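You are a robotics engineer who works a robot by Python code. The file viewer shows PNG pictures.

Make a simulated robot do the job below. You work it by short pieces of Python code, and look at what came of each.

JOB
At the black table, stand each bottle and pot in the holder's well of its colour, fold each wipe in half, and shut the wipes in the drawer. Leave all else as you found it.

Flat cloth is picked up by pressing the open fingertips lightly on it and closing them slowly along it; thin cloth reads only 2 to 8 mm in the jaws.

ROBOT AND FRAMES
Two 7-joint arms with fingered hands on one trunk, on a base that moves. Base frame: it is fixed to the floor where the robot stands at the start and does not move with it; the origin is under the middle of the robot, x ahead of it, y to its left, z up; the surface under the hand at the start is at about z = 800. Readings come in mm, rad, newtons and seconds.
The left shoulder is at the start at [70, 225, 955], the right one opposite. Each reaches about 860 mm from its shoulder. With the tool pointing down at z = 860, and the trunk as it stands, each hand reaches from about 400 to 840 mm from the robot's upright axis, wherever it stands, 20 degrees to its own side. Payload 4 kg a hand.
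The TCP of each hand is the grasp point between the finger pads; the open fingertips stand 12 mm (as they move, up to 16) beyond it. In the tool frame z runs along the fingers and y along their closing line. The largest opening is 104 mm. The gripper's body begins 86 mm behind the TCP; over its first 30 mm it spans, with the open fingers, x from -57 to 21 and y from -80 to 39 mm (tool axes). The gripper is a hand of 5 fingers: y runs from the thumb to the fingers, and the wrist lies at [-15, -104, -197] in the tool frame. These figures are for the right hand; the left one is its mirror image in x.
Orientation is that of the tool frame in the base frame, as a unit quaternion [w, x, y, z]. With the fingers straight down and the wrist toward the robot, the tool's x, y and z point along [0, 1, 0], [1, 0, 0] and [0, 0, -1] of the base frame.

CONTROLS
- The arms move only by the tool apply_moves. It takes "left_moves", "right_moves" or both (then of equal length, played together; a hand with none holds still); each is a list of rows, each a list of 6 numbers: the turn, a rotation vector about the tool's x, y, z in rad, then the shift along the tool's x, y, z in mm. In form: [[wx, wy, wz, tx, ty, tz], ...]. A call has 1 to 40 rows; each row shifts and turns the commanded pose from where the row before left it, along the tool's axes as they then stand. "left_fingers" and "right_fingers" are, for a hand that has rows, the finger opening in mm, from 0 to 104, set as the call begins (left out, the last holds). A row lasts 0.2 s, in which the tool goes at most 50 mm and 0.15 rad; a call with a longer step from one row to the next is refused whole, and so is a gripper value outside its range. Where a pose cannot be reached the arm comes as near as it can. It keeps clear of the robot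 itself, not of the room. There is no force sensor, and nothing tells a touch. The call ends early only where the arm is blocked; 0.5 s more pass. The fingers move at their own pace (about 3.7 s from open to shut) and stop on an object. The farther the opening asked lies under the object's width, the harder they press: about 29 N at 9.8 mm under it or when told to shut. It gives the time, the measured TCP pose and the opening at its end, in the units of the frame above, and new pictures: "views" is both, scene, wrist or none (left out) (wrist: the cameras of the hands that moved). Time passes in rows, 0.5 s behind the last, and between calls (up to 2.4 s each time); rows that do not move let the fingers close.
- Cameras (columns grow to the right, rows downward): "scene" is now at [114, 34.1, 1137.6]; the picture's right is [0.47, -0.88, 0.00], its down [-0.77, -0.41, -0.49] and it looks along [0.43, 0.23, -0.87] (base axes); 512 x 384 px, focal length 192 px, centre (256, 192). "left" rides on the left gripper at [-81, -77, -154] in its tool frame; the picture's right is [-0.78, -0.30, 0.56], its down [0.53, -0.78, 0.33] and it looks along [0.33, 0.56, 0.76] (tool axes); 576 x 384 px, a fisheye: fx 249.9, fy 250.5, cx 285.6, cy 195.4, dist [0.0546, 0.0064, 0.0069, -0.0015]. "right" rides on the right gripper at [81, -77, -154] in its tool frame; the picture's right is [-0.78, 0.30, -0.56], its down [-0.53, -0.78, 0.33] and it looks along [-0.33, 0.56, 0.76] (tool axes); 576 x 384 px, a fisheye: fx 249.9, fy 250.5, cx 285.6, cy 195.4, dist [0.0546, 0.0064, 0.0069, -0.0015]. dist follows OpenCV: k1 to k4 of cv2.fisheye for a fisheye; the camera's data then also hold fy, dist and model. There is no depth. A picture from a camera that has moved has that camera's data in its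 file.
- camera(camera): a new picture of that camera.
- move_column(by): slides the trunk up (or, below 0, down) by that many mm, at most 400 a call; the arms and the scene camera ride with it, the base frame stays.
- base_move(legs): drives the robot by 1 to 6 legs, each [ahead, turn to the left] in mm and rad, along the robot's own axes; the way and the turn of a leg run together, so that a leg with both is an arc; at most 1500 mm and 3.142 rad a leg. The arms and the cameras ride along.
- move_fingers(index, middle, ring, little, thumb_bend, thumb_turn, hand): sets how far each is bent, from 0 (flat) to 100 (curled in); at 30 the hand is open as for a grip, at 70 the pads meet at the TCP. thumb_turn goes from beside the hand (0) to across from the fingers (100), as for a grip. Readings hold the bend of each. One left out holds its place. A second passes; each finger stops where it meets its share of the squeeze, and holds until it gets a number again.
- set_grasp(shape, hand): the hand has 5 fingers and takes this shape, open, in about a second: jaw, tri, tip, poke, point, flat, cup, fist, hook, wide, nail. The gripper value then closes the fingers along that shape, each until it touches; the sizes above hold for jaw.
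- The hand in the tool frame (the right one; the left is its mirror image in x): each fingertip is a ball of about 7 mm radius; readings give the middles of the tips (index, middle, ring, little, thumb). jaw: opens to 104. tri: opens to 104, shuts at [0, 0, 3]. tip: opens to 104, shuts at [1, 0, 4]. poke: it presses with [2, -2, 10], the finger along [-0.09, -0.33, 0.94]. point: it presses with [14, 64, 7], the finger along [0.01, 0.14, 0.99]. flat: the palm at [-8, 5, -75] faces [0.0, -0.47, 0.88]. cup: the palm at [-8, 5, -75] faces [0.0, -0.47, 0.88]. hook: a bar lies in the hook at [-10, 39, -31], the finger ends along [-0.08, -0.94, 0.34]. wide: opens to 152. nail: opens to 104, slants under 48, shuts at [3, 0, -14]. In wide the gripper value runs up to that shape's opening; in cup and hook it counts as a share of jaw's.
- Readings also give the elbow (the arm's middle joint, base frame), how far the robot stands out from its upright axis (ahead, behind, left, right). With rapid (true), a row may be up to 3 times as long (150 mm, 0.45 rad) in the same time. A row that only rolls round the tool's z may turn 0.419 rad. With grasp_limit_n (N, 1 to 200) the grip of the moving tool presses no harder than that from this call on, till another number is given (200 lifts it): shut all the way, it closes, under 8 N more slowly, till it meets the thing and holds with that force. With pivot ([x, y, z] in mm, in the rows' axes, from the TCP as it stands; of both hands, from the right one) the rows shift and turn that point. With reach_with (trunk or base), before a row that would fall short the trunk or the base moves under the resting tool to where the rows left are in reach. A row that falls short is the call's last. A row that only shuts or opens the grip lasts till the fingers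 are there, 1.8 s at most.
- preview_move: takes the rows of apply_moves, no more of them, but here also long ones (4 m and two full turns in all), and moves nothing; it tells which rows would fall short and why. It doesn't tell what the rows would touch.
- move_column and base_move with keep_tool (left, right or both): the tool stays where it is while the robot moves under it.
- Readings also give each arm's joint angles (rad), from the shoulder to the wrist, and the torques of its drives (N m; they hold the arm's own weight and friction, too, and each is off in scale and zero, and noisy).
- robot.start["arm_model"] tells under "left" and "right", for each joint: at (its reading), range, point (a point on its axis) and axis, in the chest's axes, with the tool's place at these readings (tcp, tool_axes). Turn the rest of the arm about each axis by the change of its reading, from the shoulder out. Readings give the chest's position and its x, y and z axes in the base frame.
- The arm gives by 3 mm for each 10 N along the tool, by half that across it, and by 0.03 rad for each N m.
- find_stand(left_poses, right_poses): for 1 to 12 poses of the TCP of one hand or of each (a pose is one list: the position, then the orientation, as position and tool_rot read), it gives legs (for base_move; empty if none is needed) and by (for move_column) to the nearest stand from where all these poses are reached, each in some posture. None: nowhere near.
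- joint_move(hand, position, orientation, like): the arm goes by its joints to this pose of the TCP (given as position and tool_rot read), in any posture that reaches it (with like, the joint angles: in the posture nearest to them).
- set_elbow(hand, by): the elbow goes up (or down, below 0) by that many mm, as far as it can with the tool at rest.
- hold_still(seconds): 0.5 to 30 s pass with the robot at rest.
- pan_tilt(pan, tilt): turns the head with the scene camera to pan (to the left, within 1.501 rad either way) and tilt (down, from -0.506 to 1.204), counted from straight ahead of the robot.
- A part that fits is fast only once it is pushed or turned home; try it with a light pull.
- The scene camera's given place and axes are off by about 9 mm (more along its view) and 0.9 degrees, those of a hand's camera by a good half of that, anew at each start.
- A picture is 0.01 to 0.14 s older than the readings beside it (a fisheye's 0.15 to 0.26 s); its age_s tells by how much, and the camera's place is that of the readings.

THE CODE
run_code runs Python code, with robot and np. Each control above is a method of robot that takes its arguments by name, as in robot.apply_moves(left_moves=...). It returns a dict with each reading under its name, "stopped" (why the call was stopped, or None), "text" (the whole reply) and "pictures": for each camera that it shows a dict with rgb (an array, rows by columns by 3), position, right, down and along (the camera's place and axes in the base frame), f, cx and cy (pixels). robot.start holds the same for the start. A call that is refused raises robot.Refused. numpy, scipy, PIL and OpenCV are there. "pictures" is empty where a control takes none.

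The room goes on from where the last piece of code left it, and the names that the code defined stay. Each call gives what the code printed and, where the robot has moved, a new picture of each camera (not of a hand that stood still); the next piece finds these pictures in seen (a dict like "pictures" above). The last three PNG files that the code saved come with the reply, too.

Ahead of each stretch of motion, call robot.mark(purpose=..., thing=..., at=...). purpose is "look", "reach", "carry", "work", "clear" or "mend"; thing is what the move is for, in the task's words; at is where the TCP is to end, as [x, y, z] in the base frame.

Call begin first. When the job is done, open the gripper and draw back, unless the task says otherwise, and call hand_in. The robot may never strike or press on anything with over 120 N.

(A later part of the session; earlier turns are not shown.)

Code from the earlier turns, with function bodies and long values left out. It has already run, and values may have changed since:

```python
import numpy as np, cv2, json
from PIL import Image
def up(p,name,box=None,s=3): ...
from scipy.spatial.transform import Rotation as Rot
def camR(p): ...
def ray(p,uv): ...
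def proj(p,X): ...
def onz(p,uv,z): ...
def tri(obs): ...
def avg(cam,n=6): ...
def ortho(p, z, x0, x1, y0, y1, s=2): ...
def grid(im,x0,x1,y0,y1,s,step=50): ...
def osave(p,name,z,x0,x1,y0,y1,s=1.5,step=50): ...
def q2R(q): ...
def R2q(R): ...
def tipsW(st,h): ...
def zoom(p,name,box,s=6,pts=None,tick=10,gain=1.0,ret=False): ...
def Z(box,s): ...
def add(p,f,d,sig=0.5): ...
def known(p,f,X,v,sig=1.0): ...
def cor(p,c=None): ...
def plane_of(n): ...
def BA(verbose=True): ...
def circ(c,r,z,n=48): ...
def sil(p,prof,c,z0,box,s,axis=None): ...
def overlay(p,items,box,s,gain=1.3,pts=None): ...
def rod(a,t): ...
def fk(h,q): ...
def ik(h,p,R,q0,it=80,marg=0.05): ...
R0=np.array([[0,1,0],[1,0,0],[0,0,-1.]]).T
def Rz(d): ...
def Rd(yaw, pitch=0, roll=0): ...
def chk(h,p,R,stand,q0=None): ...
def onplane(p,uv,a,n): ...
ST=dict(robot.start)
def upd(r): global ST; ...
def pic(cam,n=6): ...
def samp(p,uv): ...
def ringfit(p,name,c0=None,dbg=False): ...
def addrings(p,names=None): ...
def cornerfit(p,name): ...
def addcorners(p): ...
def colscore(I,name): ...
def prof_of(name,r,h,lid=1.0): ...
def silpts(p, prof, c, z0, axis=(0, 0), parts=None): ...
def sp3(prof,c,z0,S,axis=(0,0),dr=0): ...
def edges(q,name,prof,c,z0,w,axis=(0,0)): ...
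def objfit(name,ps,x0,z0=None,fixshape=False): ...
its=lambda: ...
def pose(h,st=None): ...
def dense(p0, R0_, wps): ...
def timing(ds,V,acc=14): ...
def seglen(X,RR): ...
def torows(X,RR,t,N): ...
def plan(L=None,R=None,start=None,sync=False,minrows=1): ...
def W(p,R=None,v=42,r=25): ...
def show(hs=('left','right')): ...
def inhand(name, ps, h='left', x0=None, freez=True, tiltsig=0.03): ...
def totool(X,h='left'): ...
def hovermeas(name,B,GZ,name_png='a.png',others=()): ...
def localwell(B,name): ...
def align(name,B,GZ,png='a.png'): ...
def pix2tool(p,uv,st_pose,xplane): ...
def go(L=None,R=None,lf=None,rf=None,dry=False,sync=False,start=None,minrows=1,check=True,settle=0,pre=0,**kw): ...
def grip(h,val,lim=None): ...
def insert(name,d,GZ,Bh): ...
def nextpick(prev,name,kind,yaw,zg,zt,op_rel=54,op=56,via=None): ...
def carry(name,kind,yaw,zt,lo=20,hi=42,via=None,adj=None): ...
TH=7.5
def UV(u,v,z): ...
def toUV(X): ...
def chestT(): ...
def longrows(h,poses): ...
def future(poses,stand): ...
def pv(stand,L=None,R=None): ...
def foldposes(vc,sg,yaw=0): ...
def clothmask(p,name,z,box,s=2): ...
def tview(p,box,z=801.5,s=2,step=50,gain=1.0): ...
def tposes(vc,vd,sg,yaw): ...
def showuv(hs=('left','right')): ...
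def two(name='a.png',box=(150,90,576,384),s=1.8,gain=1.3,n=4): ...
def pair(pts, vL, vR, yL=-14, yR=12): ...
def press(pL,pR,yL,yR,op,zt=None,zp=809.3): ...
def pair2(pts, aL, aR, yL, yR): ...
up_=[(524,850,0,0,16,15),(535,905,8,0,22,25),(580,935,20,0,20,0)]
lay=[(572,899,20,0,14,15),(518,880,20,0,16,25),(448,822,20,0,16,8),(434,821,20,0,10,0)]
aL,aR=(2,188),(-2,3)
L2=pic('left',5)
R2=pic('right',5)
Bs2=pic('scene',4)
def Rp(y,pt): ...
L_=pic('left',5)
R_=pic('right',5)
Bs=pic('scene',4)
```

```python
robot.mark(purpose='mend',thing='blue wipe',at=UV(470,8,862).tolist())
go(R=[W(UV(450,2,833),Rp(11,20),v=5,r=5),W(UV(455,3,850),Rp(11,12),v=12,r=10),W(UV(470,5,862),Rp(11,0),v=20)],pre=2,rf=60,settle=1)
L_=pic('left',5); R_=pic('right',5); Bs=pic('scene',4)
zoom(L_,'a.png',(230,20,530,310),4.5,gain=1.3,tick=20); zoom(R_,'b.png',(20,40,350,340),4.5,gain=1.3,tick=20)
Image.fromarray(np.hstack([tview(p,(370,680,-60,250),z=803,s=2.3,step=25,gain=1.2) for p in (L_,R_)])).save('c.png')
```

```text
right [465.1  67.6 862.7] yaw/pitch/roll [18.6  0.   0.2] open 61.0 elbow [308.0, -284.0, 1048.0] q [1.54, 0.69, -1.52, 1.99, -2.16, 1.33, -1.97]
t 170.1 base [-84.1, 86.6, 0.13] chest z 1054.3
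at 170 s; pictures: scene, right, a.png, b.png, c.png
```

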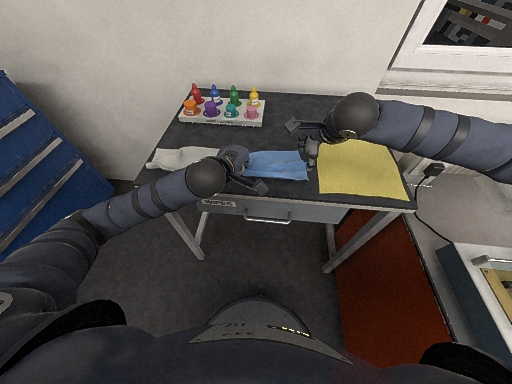

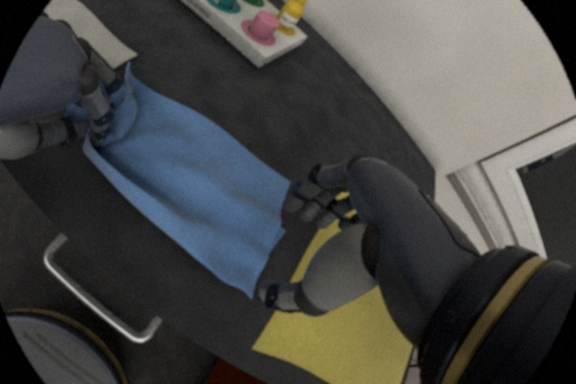

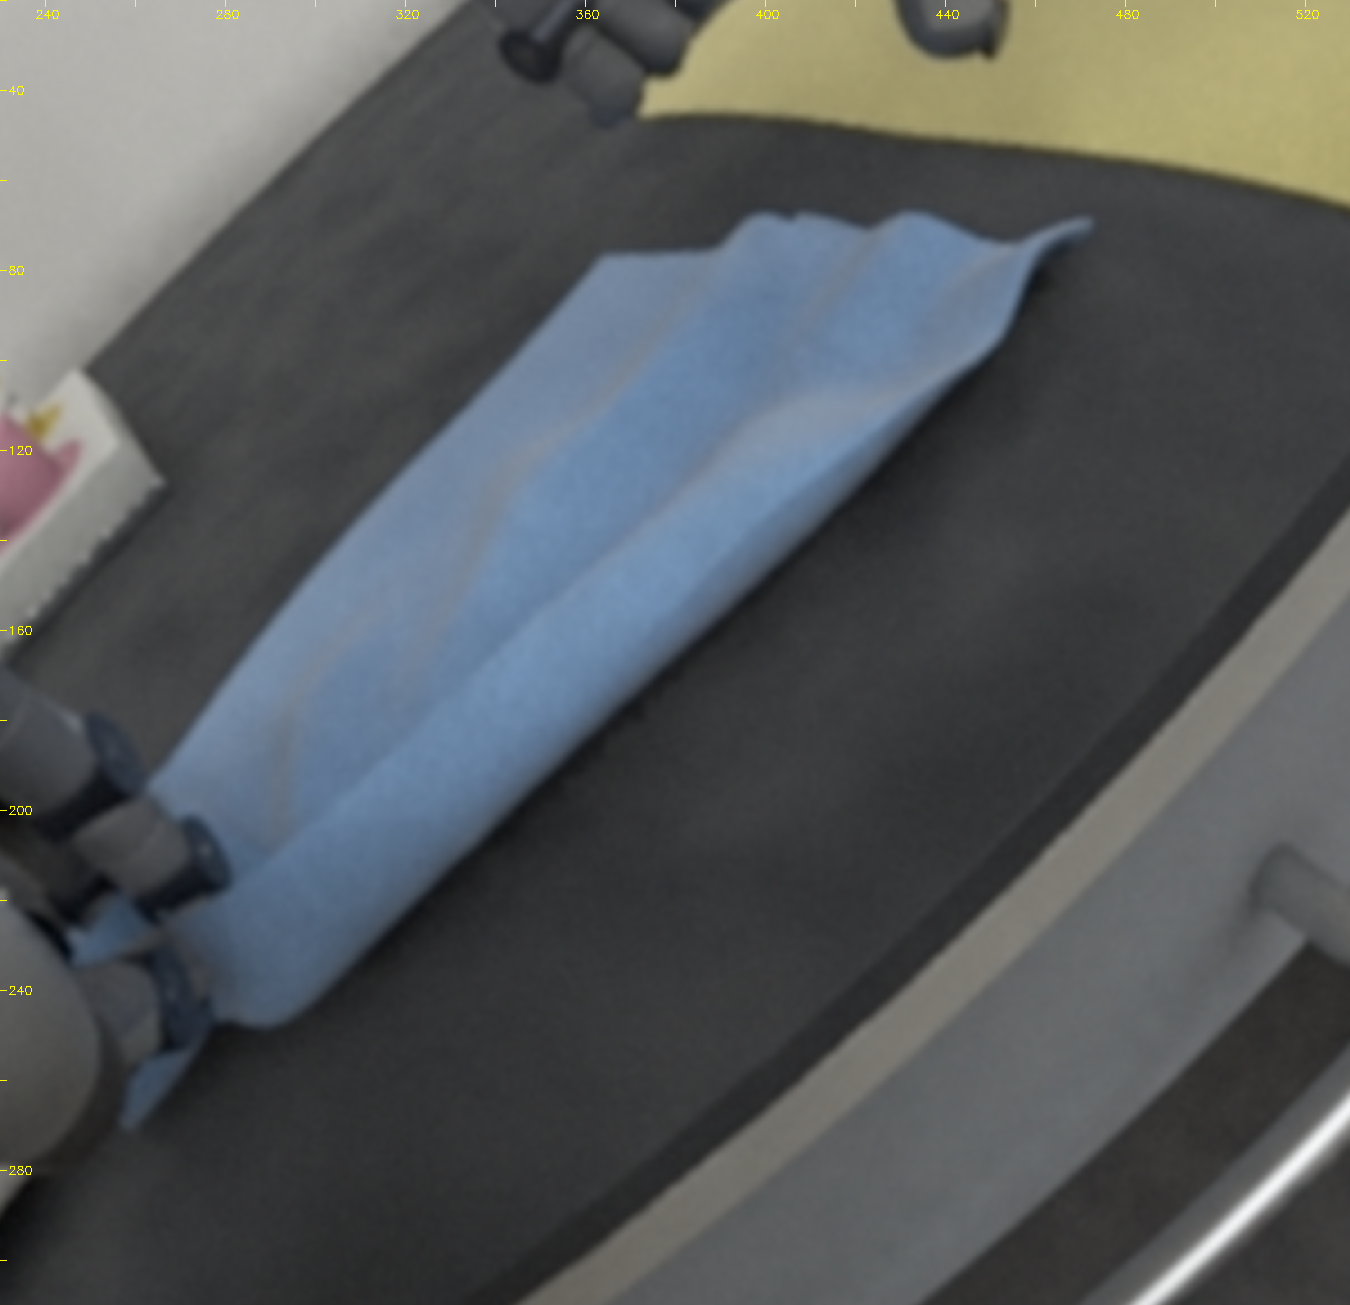

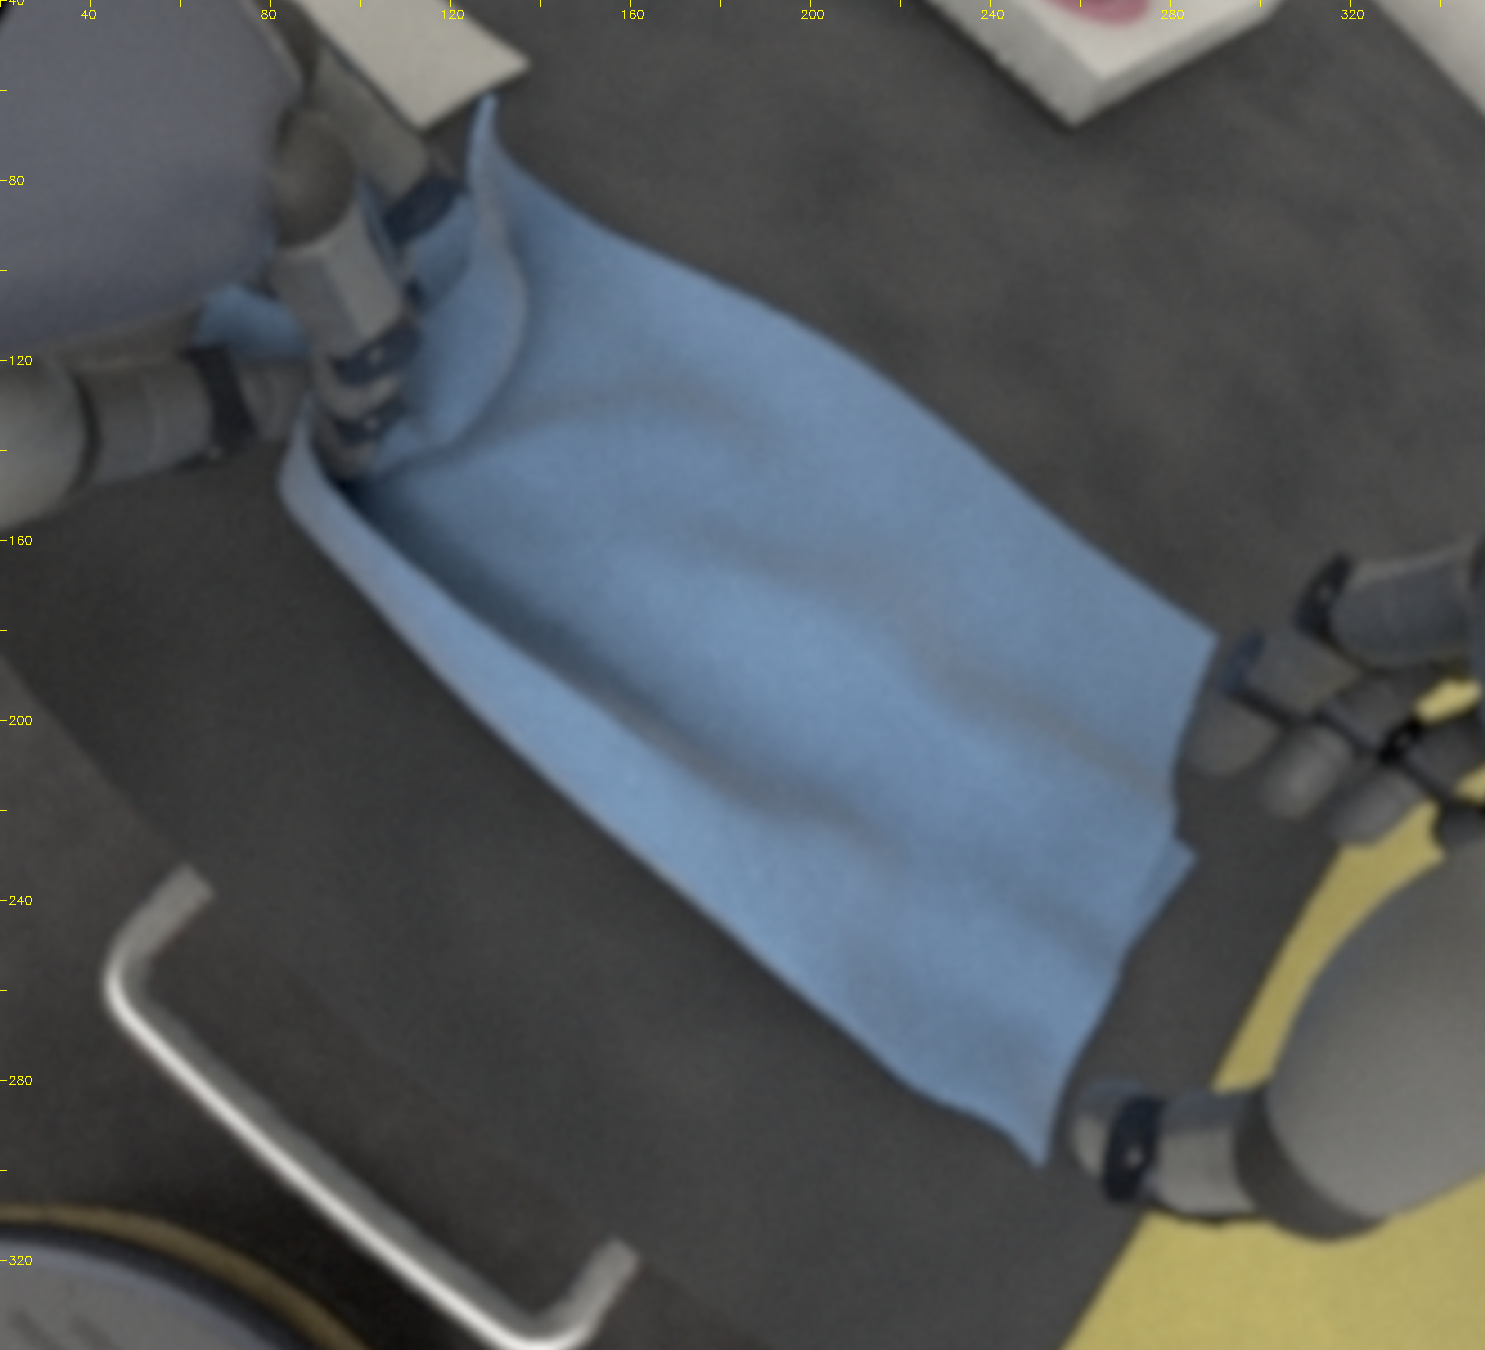

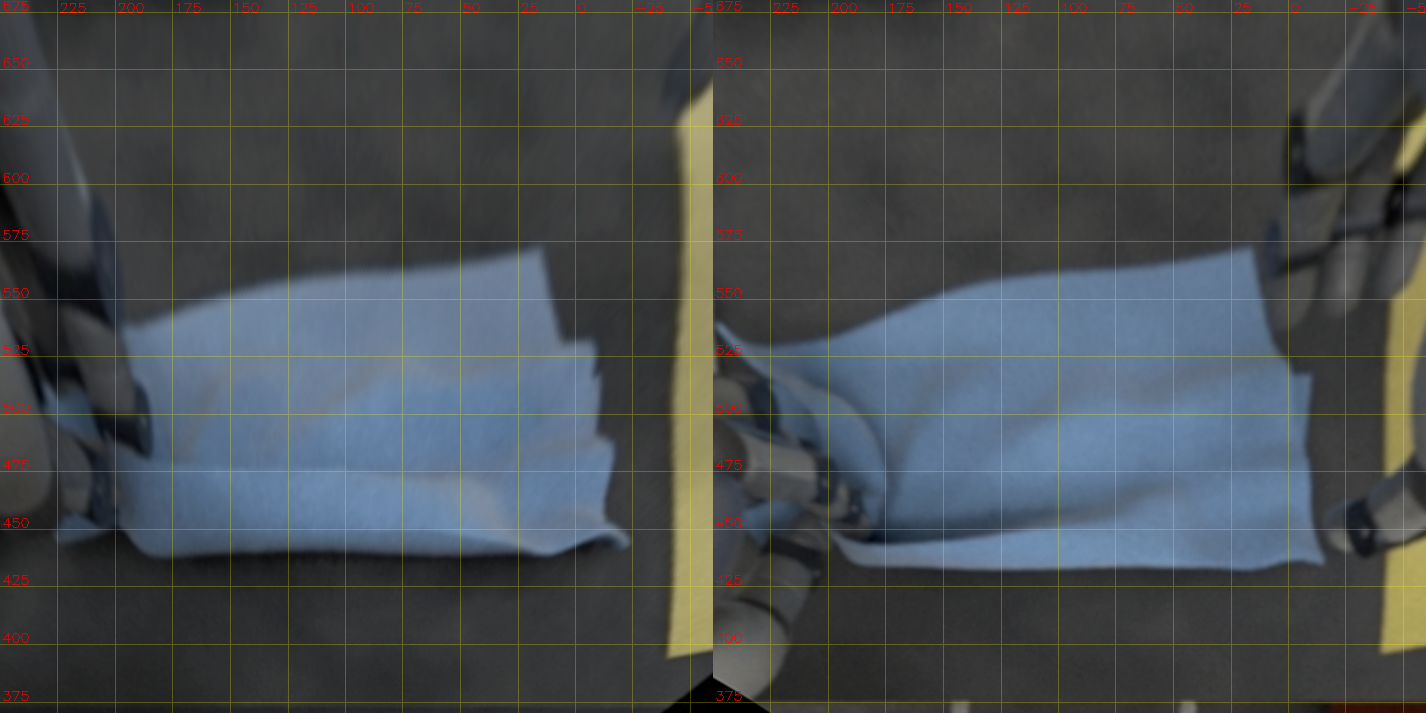

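```python
robot.mark(purpose='mend',thing='blue wipe',at=UV(395,20,815).tolist())
go(R=[W(UV(440,20,832),Rp(9,-6),v=20,r=6),W(UV(440,20,814.5),Rp(9,-6),v=7)],rf=40,settle=1)
showuv(['right']); print(toUV(tipsW(ST,'right')))
R_=pic('right',3); im0=tview(R_,(370,680,-60,250),z=803,s=2.3,step=25,gain=1.2)
# slide in the table's plane, keeping the press
p,Rm=pose('right'); dt=Rm.T@(Rz(TH)@np.array([-1.,0,0]))
steps=[4,7,7,7,7,6,4]
r=upd(robot.apply_moves(right_moves=[[0,0,0]+(dt*s).tolist() for s in steps]+[[0]*6]))
showuv(['right'])
L_=pic('left',4); R_=pic('right',4)
zoom(L_,'a.png',(230,20,530,310),4,gain=1.3,tick=20)
Image.fromarray(np.hstack([im0,tview(R_,(370,680,-60,250),z=803,s=2.3,step=25,gain=1.2)])).save('c.png')
```

```text
right [434.7  76.7 815.6] yaw/pitch/roll [16.8 -5.6  0.7] open 40.7 elbow [314.0, -271.0, 1028.0] q [1.48, 0.64, -1.56, 2.0, -2.18, 1.36, -1.88]
t 171.8 base [-84.1, 86.6, 0.13] chest z 1054.4
right uv [441.   19.3 815.6] ypr [ 9.3 -5.6  0.7] open 40.7 tips z [808.9 809.7 813.2 824.1 815.3] tq [13.84, -0.18, 4.99, 1.07, 0.03, -0.09, 0.1]
[[464.8  29.5 808.9]
 [468.3  12.7 809.7]
 [473.2  -2.7 813.2]
 [478.  -18.5 824.1]
 [413.   15.1 815.3]]
right uv [400.2  19.3 816.1] ypr [ 9.3 -5.4  0.6] open 40.9 tips z [809.9 809.7 813.9 824.8 815.7] tq [12.1, -0.38, 3.76, 1.94, 0.43, 0.07, 0.16]
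at 174 s; pictures: scene, right, a.png, c.png
```

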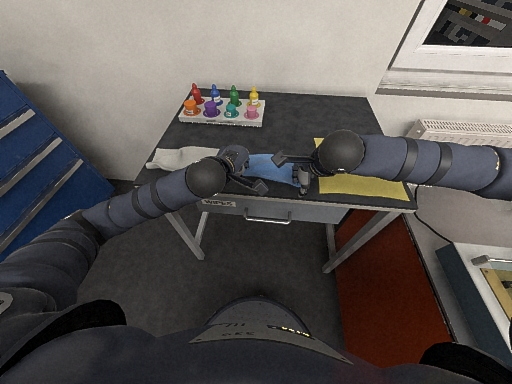

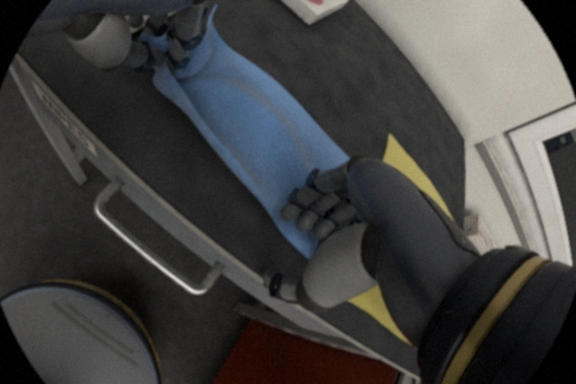

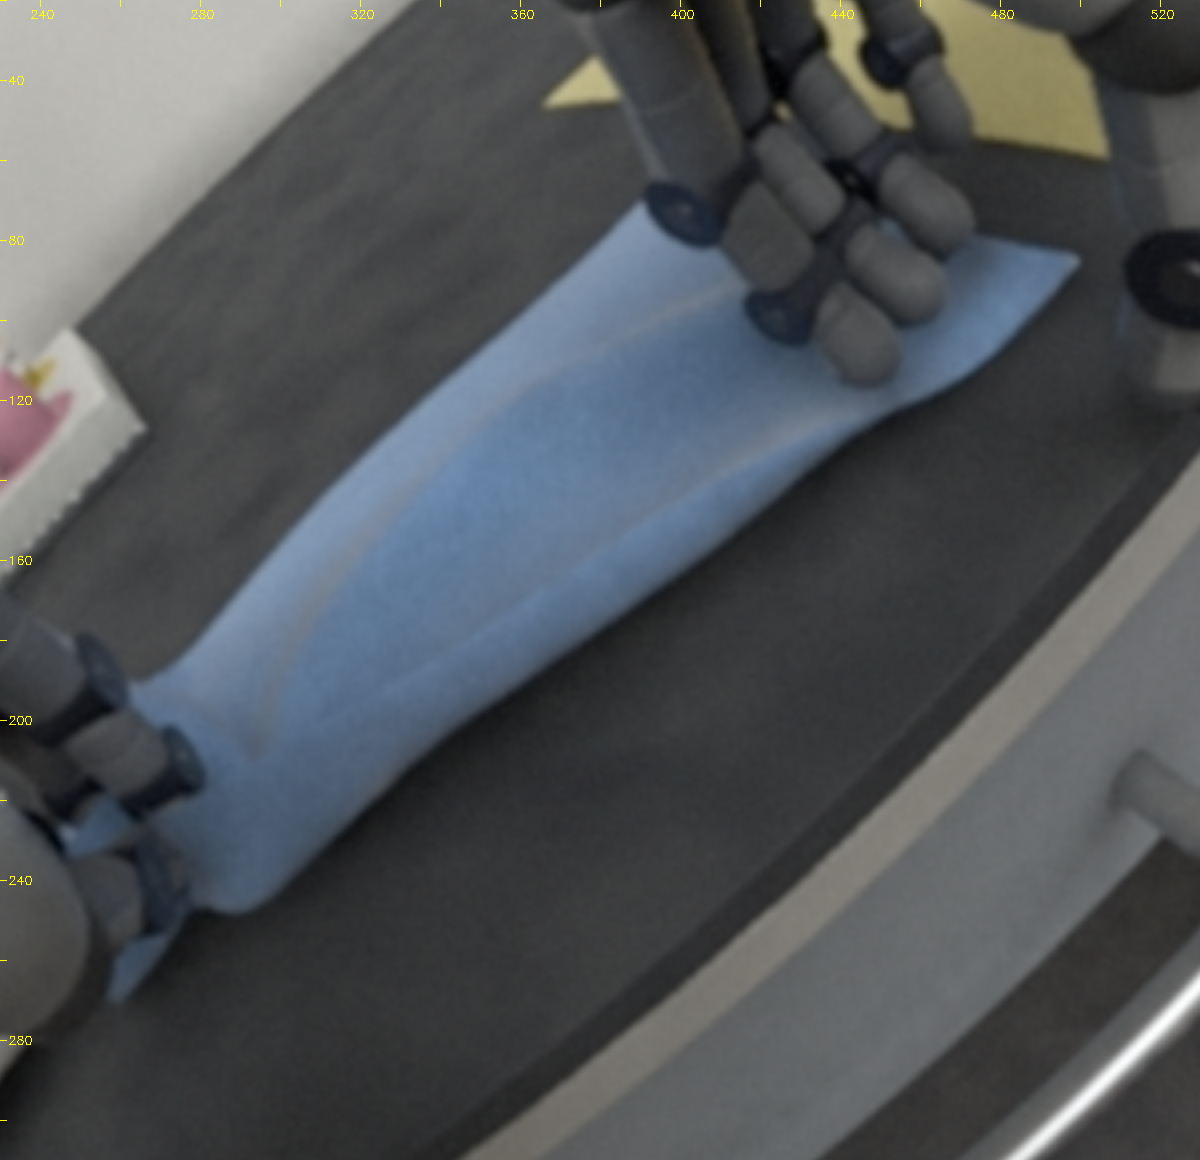

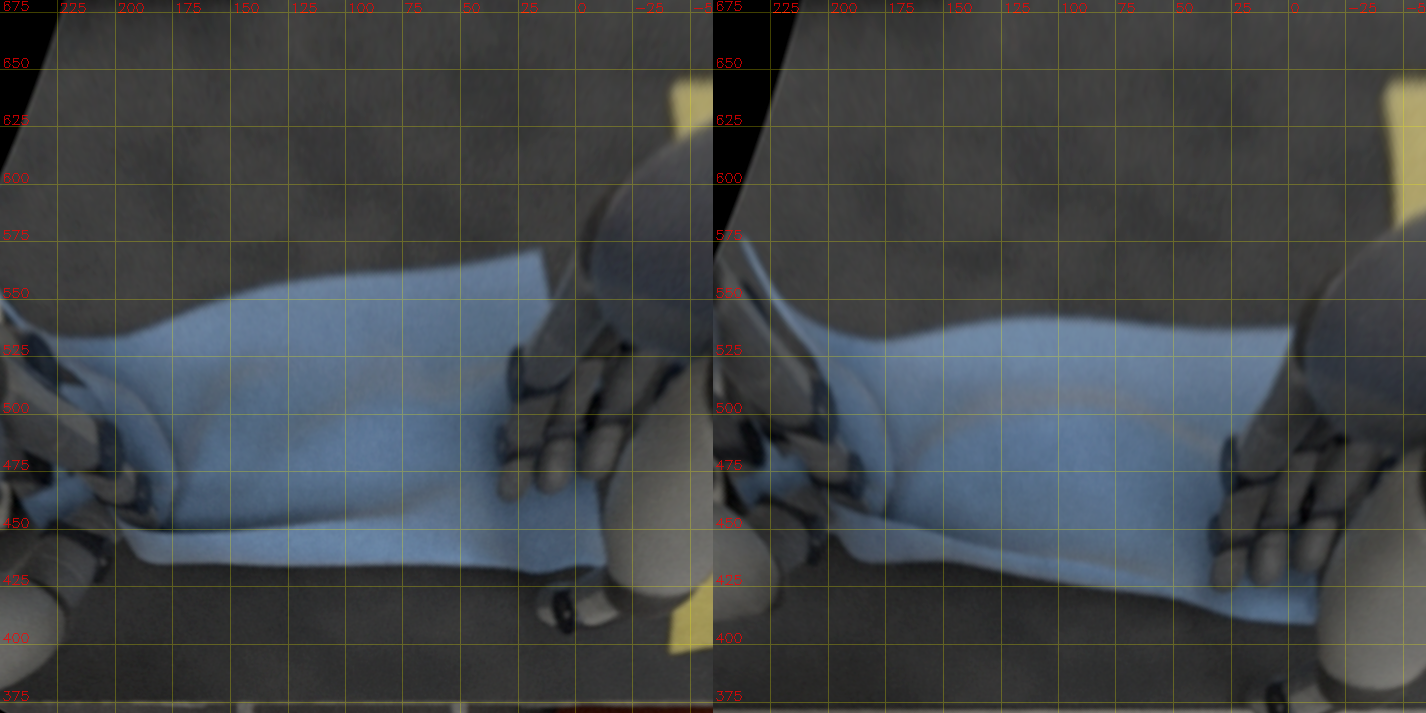

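```python
robot.mark(purpose='clear',thing='blue wipe',at=UV(460,170,900).tolist())
go(L=[W(UV(434,187,834),Rp(-12,20),v=5,r=5),W(UV(432,187,860),Rp(-12,15),v=14,r=15),W(UV(460,172,900),Rp(-12,0),v=30)],
   R=[W(UV(400,19,832),Rp(9,-5),v=5,r=5),W(UV(415,10,860),Rp(9,-3),v=14,r=15),W(UV(460,-25,900),Rp(9,0),v=30)],sync=True,pre=2,lf=64,rf=64,settle=1)
L_=pic('left',4); R_=pic('right',4); Bs=pic('scene',4)
KEEP={'blue':(L_,R_,Bs)}
zoom(L_,'a.png',(200,40,530,350),4,gain=1.3,tick=20)
Image.fromarray(np.hstack([tview(p,(370,680,-60,250),z=803,s=2.3,step=25,gain=1.2) for p in (L_,R_)])).save('c.png')
zoom(Bs,'b.png',(140,125,330,205),8,None,tick=20,gain=1.2)
```

```text
left [433.5 230.7 900.7] yaw/pitch/roll [-4.5  0.3 -0.3] open 65.5 elbow [213.0, 473.0, 909.0] q [1.03, 0.41, -0.78, 2.0, 0.69, -1.84, 0.8]
right [458.2  34.3 897.3] yaw/pitch/roll [16.3 -0.7  0.5] open 63.2 elbow [292.0, -311.0, 1062.0] q [1.59, 0.78, -1.46, 2.04, -2.07, 1.39, -2.0]
t 177.3 base [-84.1, 86.6, 0.13] chest z 1054.3
at 177 s; pictures: scene, right, left, a.png, c.png, b.png
```

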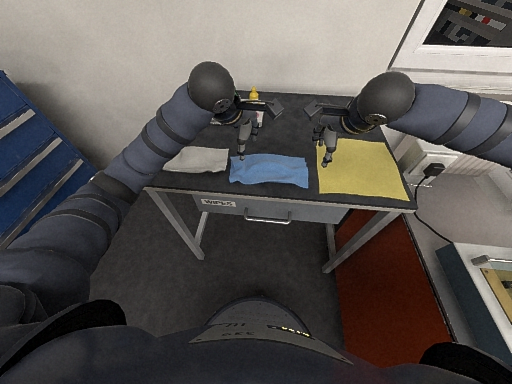

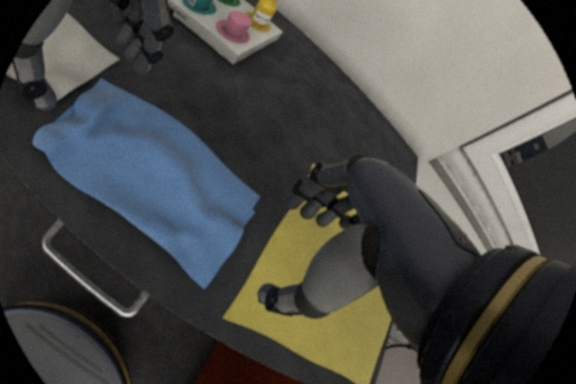

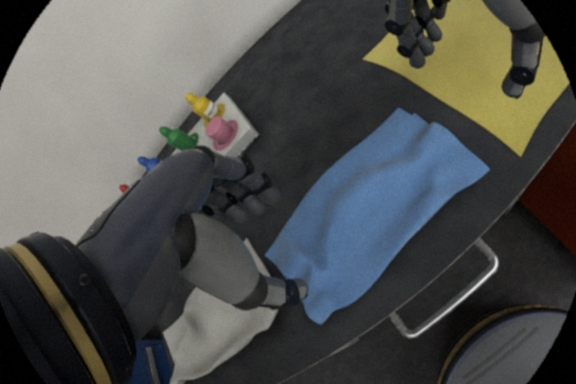

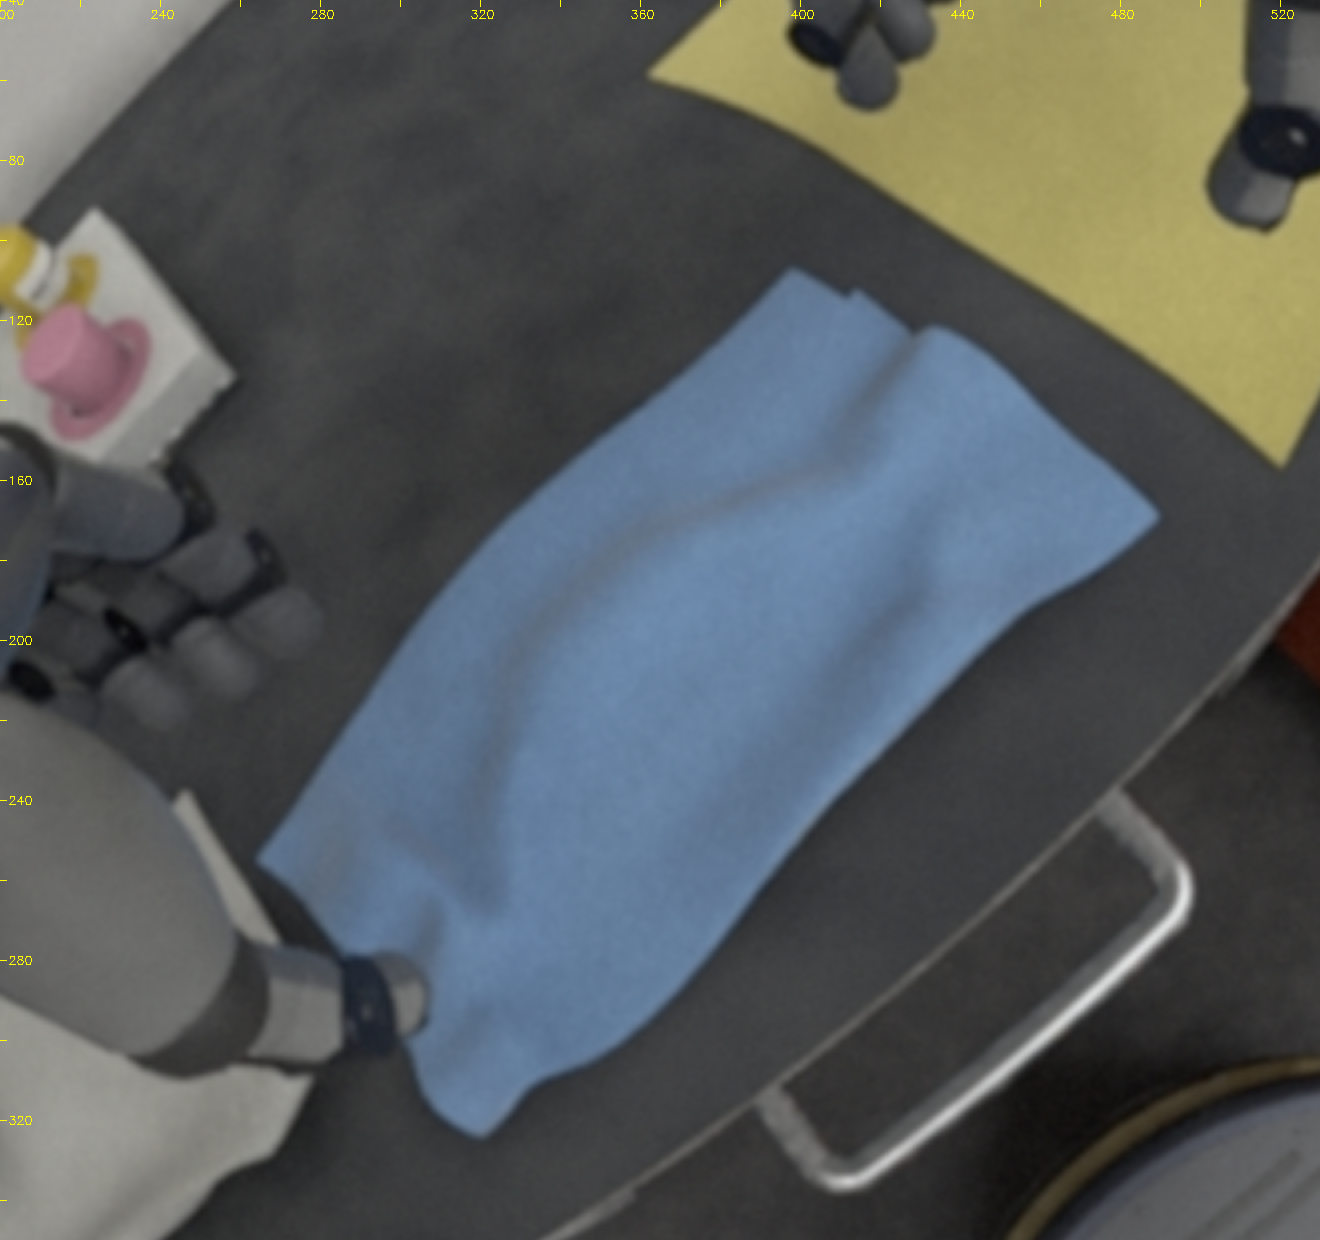

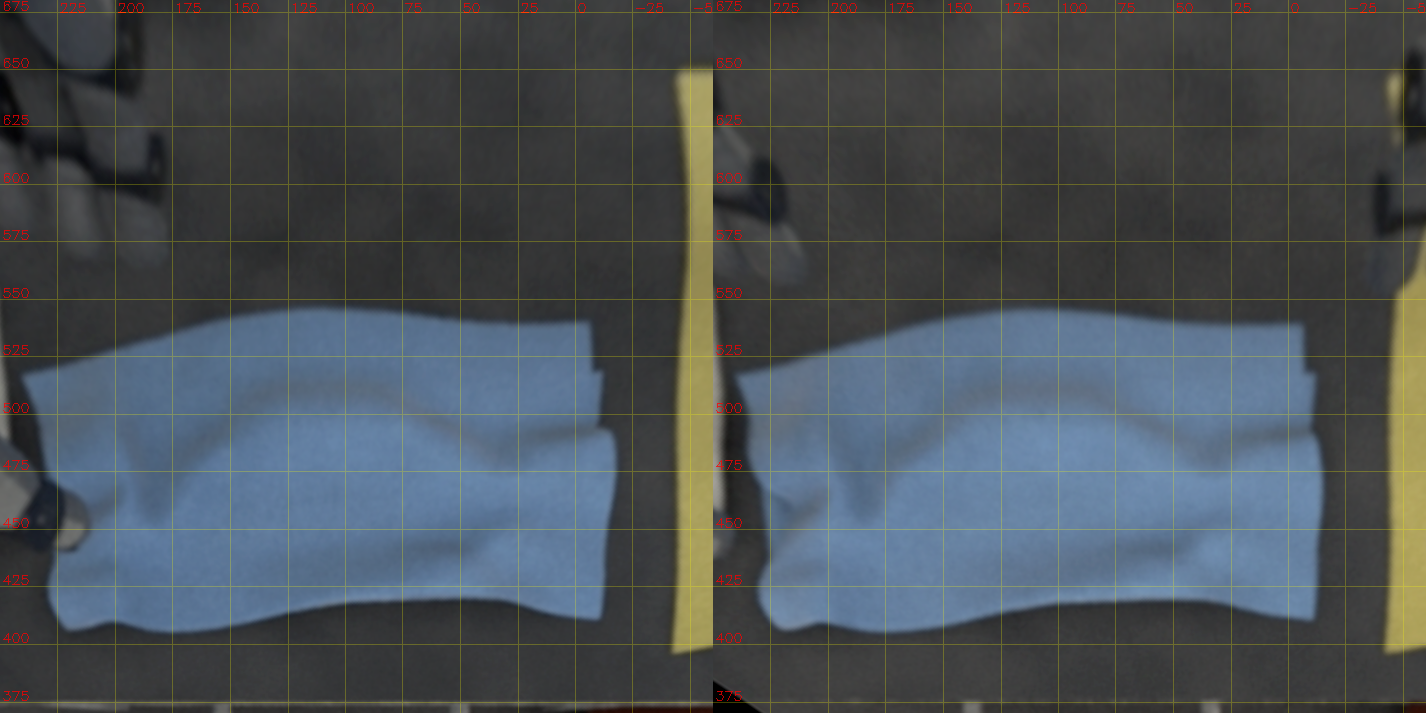

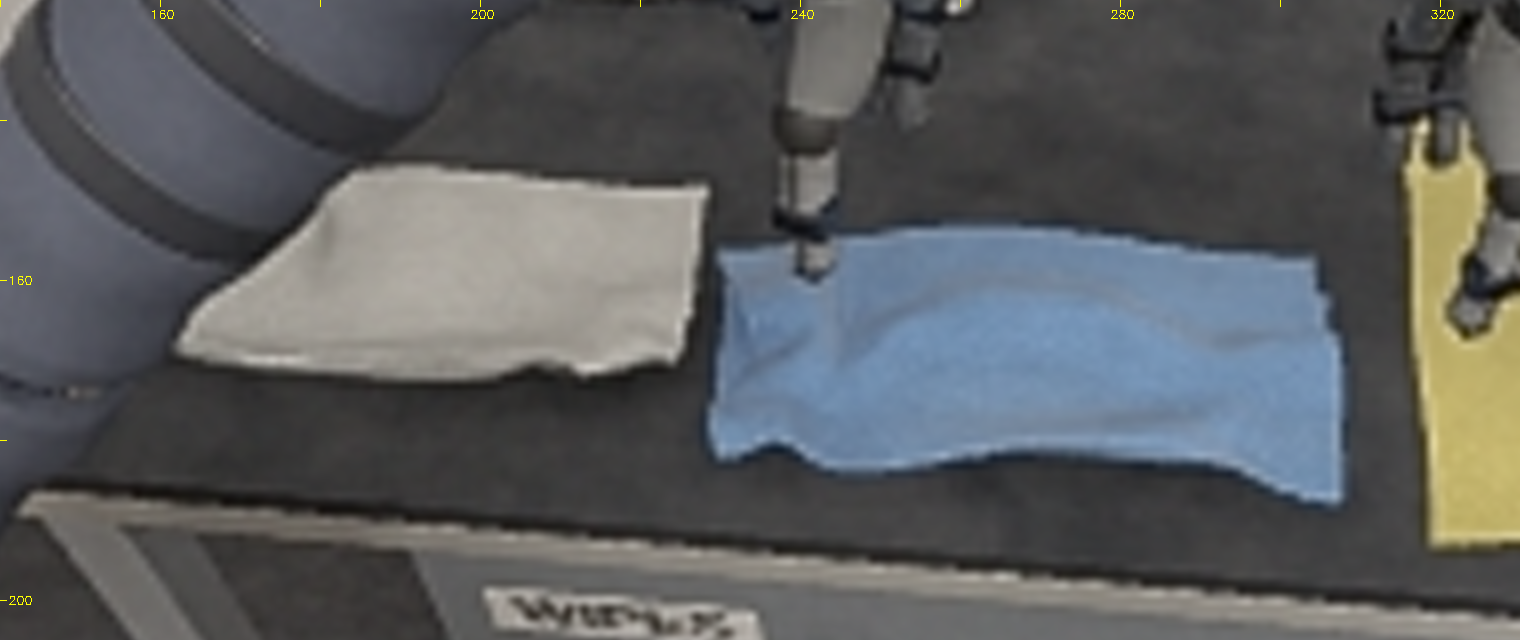

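```python
robot.mark(purpose='reach',thing='yellow wipe',at=UV(524,-80,811).tolist())
go(**press((524,-80),(524,-267),-10,10,72,zt=875,zp=809.0))
showuv()
assert all(810.5<pose(h)[0][2]<814 for h in ('left','right'))
robot.mark(purpose='work',thing='yellow wipe',at=UV(524,-80,811).tolist())
r=upd(robot.apply_moves(left_moves=[[0]*6]*19,right_moves=[[0]*6]*19,left_fingers=0,right_fingers=0,grasp_limit_n=25))
showuv(); print(ST['left_fingertips'],ST['right_fingertips'])
L_,R_=two(box=(180,0,576,384),n=1)
Image.fromarray(np.hstack([tview(p,(370,680,-325,-15),z=803,s=2.3,step=25,gain=1.0) for p in (L_,R_)])).save('b.png')
```

```text
left [529.5 -11.2 812. ] yaw/pitch/roll [-2.4  0.2  0.1] open 70.9 elbow [284.0, 284.0, 1010.0] q [1.43, -0.17, -1.52, 1.12, 0.82, -1.31, 1.2]
right [ 554.4 -196.7  812.1] yaw/pitch/roll [17.2  0.5 -0.1] open 69.5 elbow [195.0, -405.0, 1032.9] q [1.42, 1.19, -1.51, 1.68, -1.89, 0.88, -2.73]
t 180.3 base [-84.1, 86.6, 0.13] chest z 1054.1
left uv [523.5 -80.2 812. ] ypr [-9.9  0.2  0.1] open 70.9 tips z [807.7 809.  812.8 824.9 809. ] tq [13.46, -1.48, 4.0, 0.61, 0.05, 0.18, 0.07]
right uv [ 524.  -267.4  812.1] ypr [ 9.7  0.5 -0.1] open 69.5 tips z [808.8 809.5 812.3 825.2 808.3] tq [11.28, 0.76, 5.85, 1.33, 0.14, -0.4, 0.18]
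left uv [523.6 -80.9 813. ] ypr [-9.9  0.4  0.1] open 9.2 tips z [807.5 811.3 811.5 825.7 816.3] tq [12.64, -0.98, 3.67, 0.61, 0.34, 0.07, -0.01]
right uv [ 523.8 -268.3  813.4] ypr [ 9.7  0.5 -0.2] open 4.0 tips z [811.  808.1 812.6 825.4 811.5] tq [10.96, 0.59, 4.92, 1.41, 0.45, -0.43, 0.24]
[[-2.9, 10.9, 5.6], [11.6, 12.1, 1.8], [27.2, 7.6, 1.6], [42.8, 41.1, -12.3], [1.0, 2.4, -3.3]] [[5.8, 8.2, 2.4], [-6.4, 3.2, 5.4], [-26.7, 1.2, 0.9], [-42.8, 3.4, -11.8], [2.1, -9.5, 1.8]]
at 185 s; pictures: scene, right, left, a.png, b.png
```

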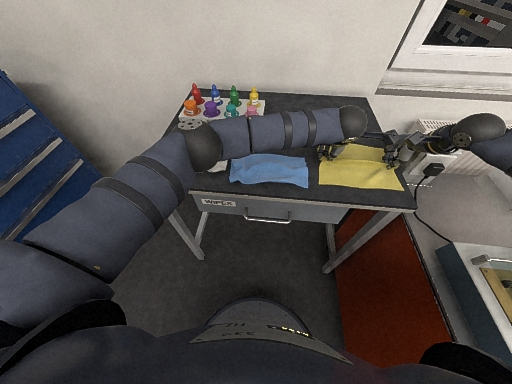

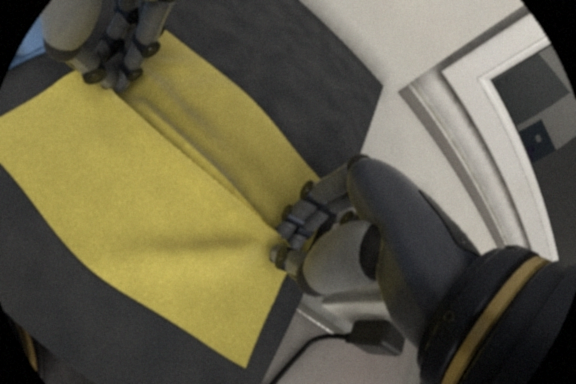

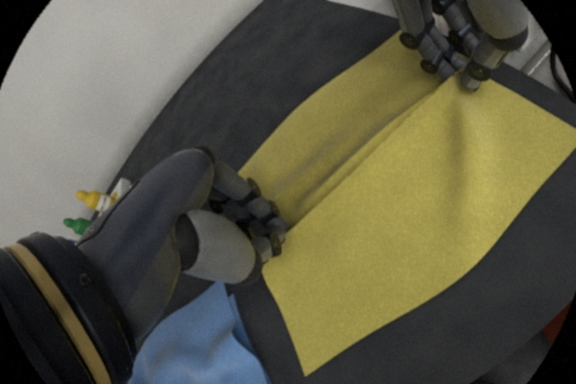

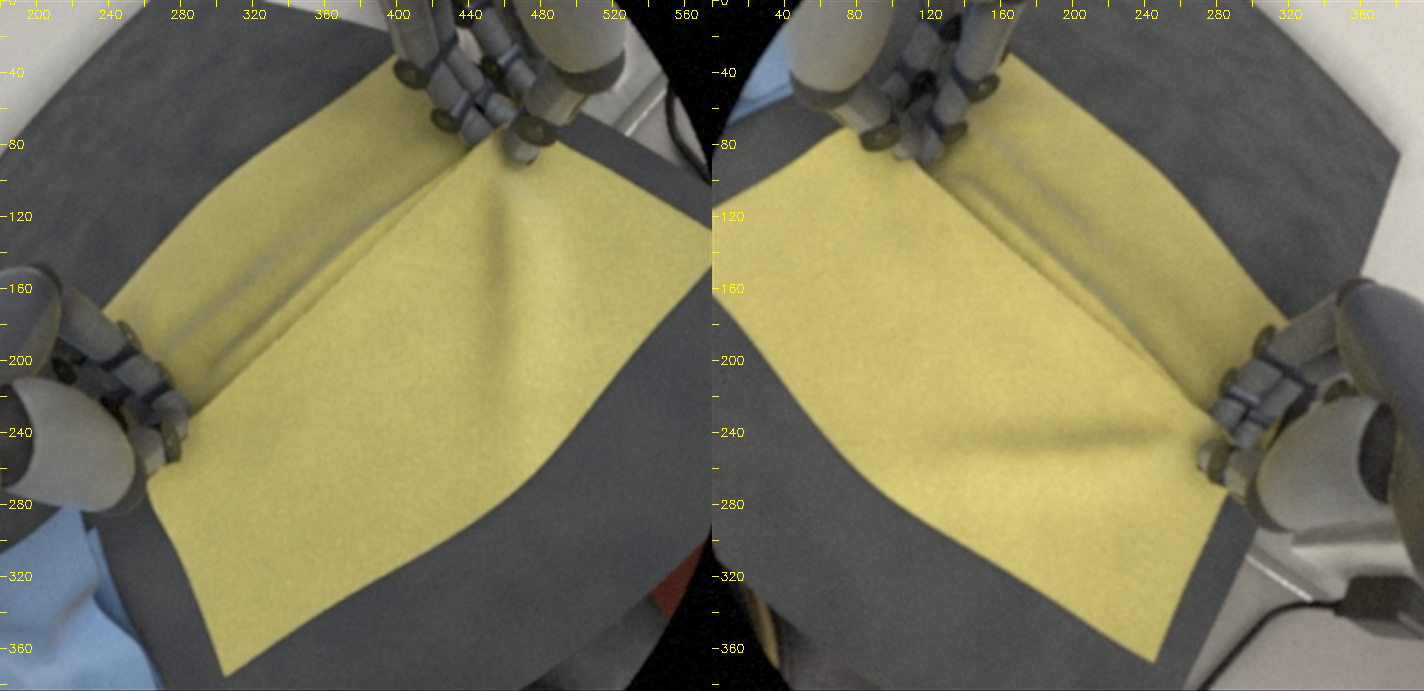

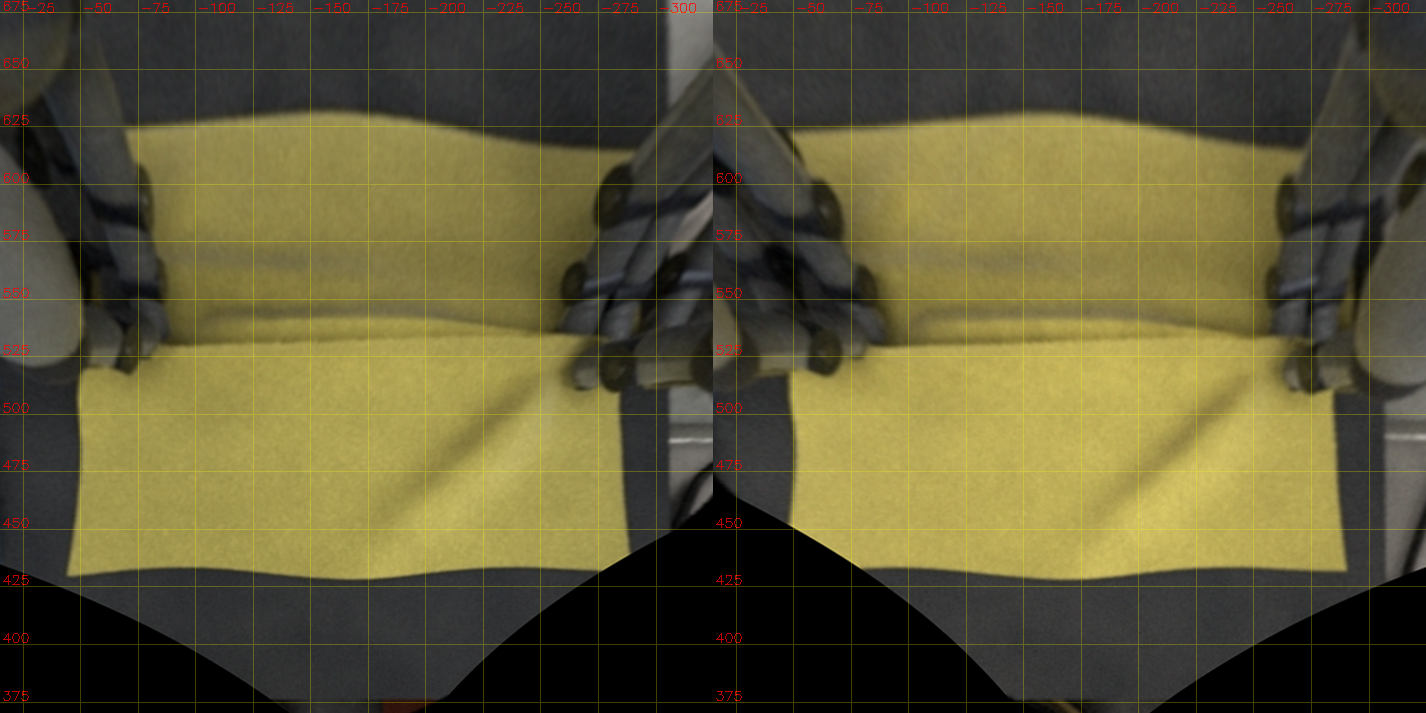

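```python
up_=[(524,850,0,0,16,15),(535,905,8,0,22,25),(578,935,20,0,20,0)]
lay=[(574,897,20,0,14,15),(522,877,20,0,16,25),(458,822,20,0,16,8),(446,821,20,0,10,0)]
aL,aR=(0,-80),(0,-267.5)
go(**pair2(up_+lay,aL,aR,-10,10),sync=True,dry=True)
robot.mark(purpose='work',thing='yellow wipe',at=UV(578,-80,935).tolist())
go(**pair2(up_,aL,aR,-10,10),sync=True,settle=2)
showuv(); print(ST['left_fingertips'],ST['right_fingertips'])
L_,R_=two(box=(180,0,576,384),n=2)
Bs=pic('scene',3); zoom(Bs,'b.png',(290,80,430,190),8,None,tick=20,gain=1.2)
```

```text
22 rows; every row is in reach
left fingertips at the last pose, as now bent (base frame): [[462.0, -28.0, 814.0], [461.0, -9.0, 819.0], [459.0, 7.0, 819.0], [488.0, 21.0, 844.0], [454.0, -23.0, 820.0]]
right fingertips at the last pose, as now bent (base frame): [[483.0, -197.0, 818.0], [483.0, -212.0, 814.0], [487.0, -232.0, 819.0], [489.0, -247.0, 833.0], [469.0, -206.0, 813.0]]
left [583.9  -3.6 928.9] yaw/pitch/roll [-3.1 18.8  3.6] open 0.2 elbow [287.0, 287.0, 1065.0] q [1.6, -0.17, -1.52, 1.15, 0.65, -1.3, 1.23]
right [ 608.9 -188.6  931.6] yaw/pitch/roll [18.4 19.3 -3.6] open 0.0 elbow [193.0, -408.0, 1050.0] q [1.51, 1.2, -1.41, 1.7, -2.02, 0.78, -2.68]
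t 187.5 base [-84.1, 86.6, 0.13] chest z 1055.0
left uv [578.4 -79.8 928.9] ypr [-10.6  18.8   3.6] open 0.2 tips z [925.9 930.9 929.9 956.3 934.4] tq [17.91, 0.66, 6.72, 0.01, -1.12, 0.29, 0.08]
right uv [ 579.1 -266.5  931.6] ypr [10.9 19.3 -3.6] open 0.0 tips z [931.  928.2 932.2 946.3 928.6] tq [13.79, 0.07, 7.32, 0.45, -0.26, -0.88, 0.18]
[[-5.3, 1.5, 3.3], [11.8, 8.0, 1.4], [26.9, 3.2, 1.7], [42.8, 41.1, -12.3], [1.7, 5.5, -3.8]] [[7.7, 10.2, 3.7], [-13.4, -0.1, 4.4], [-27.4, -0.4, 0.9], [-43.1, 2.8, -11.9], [4.6, -3.9, 1.5]]
at 188 s; pictures: scene, right, left, a.png, b.png
```

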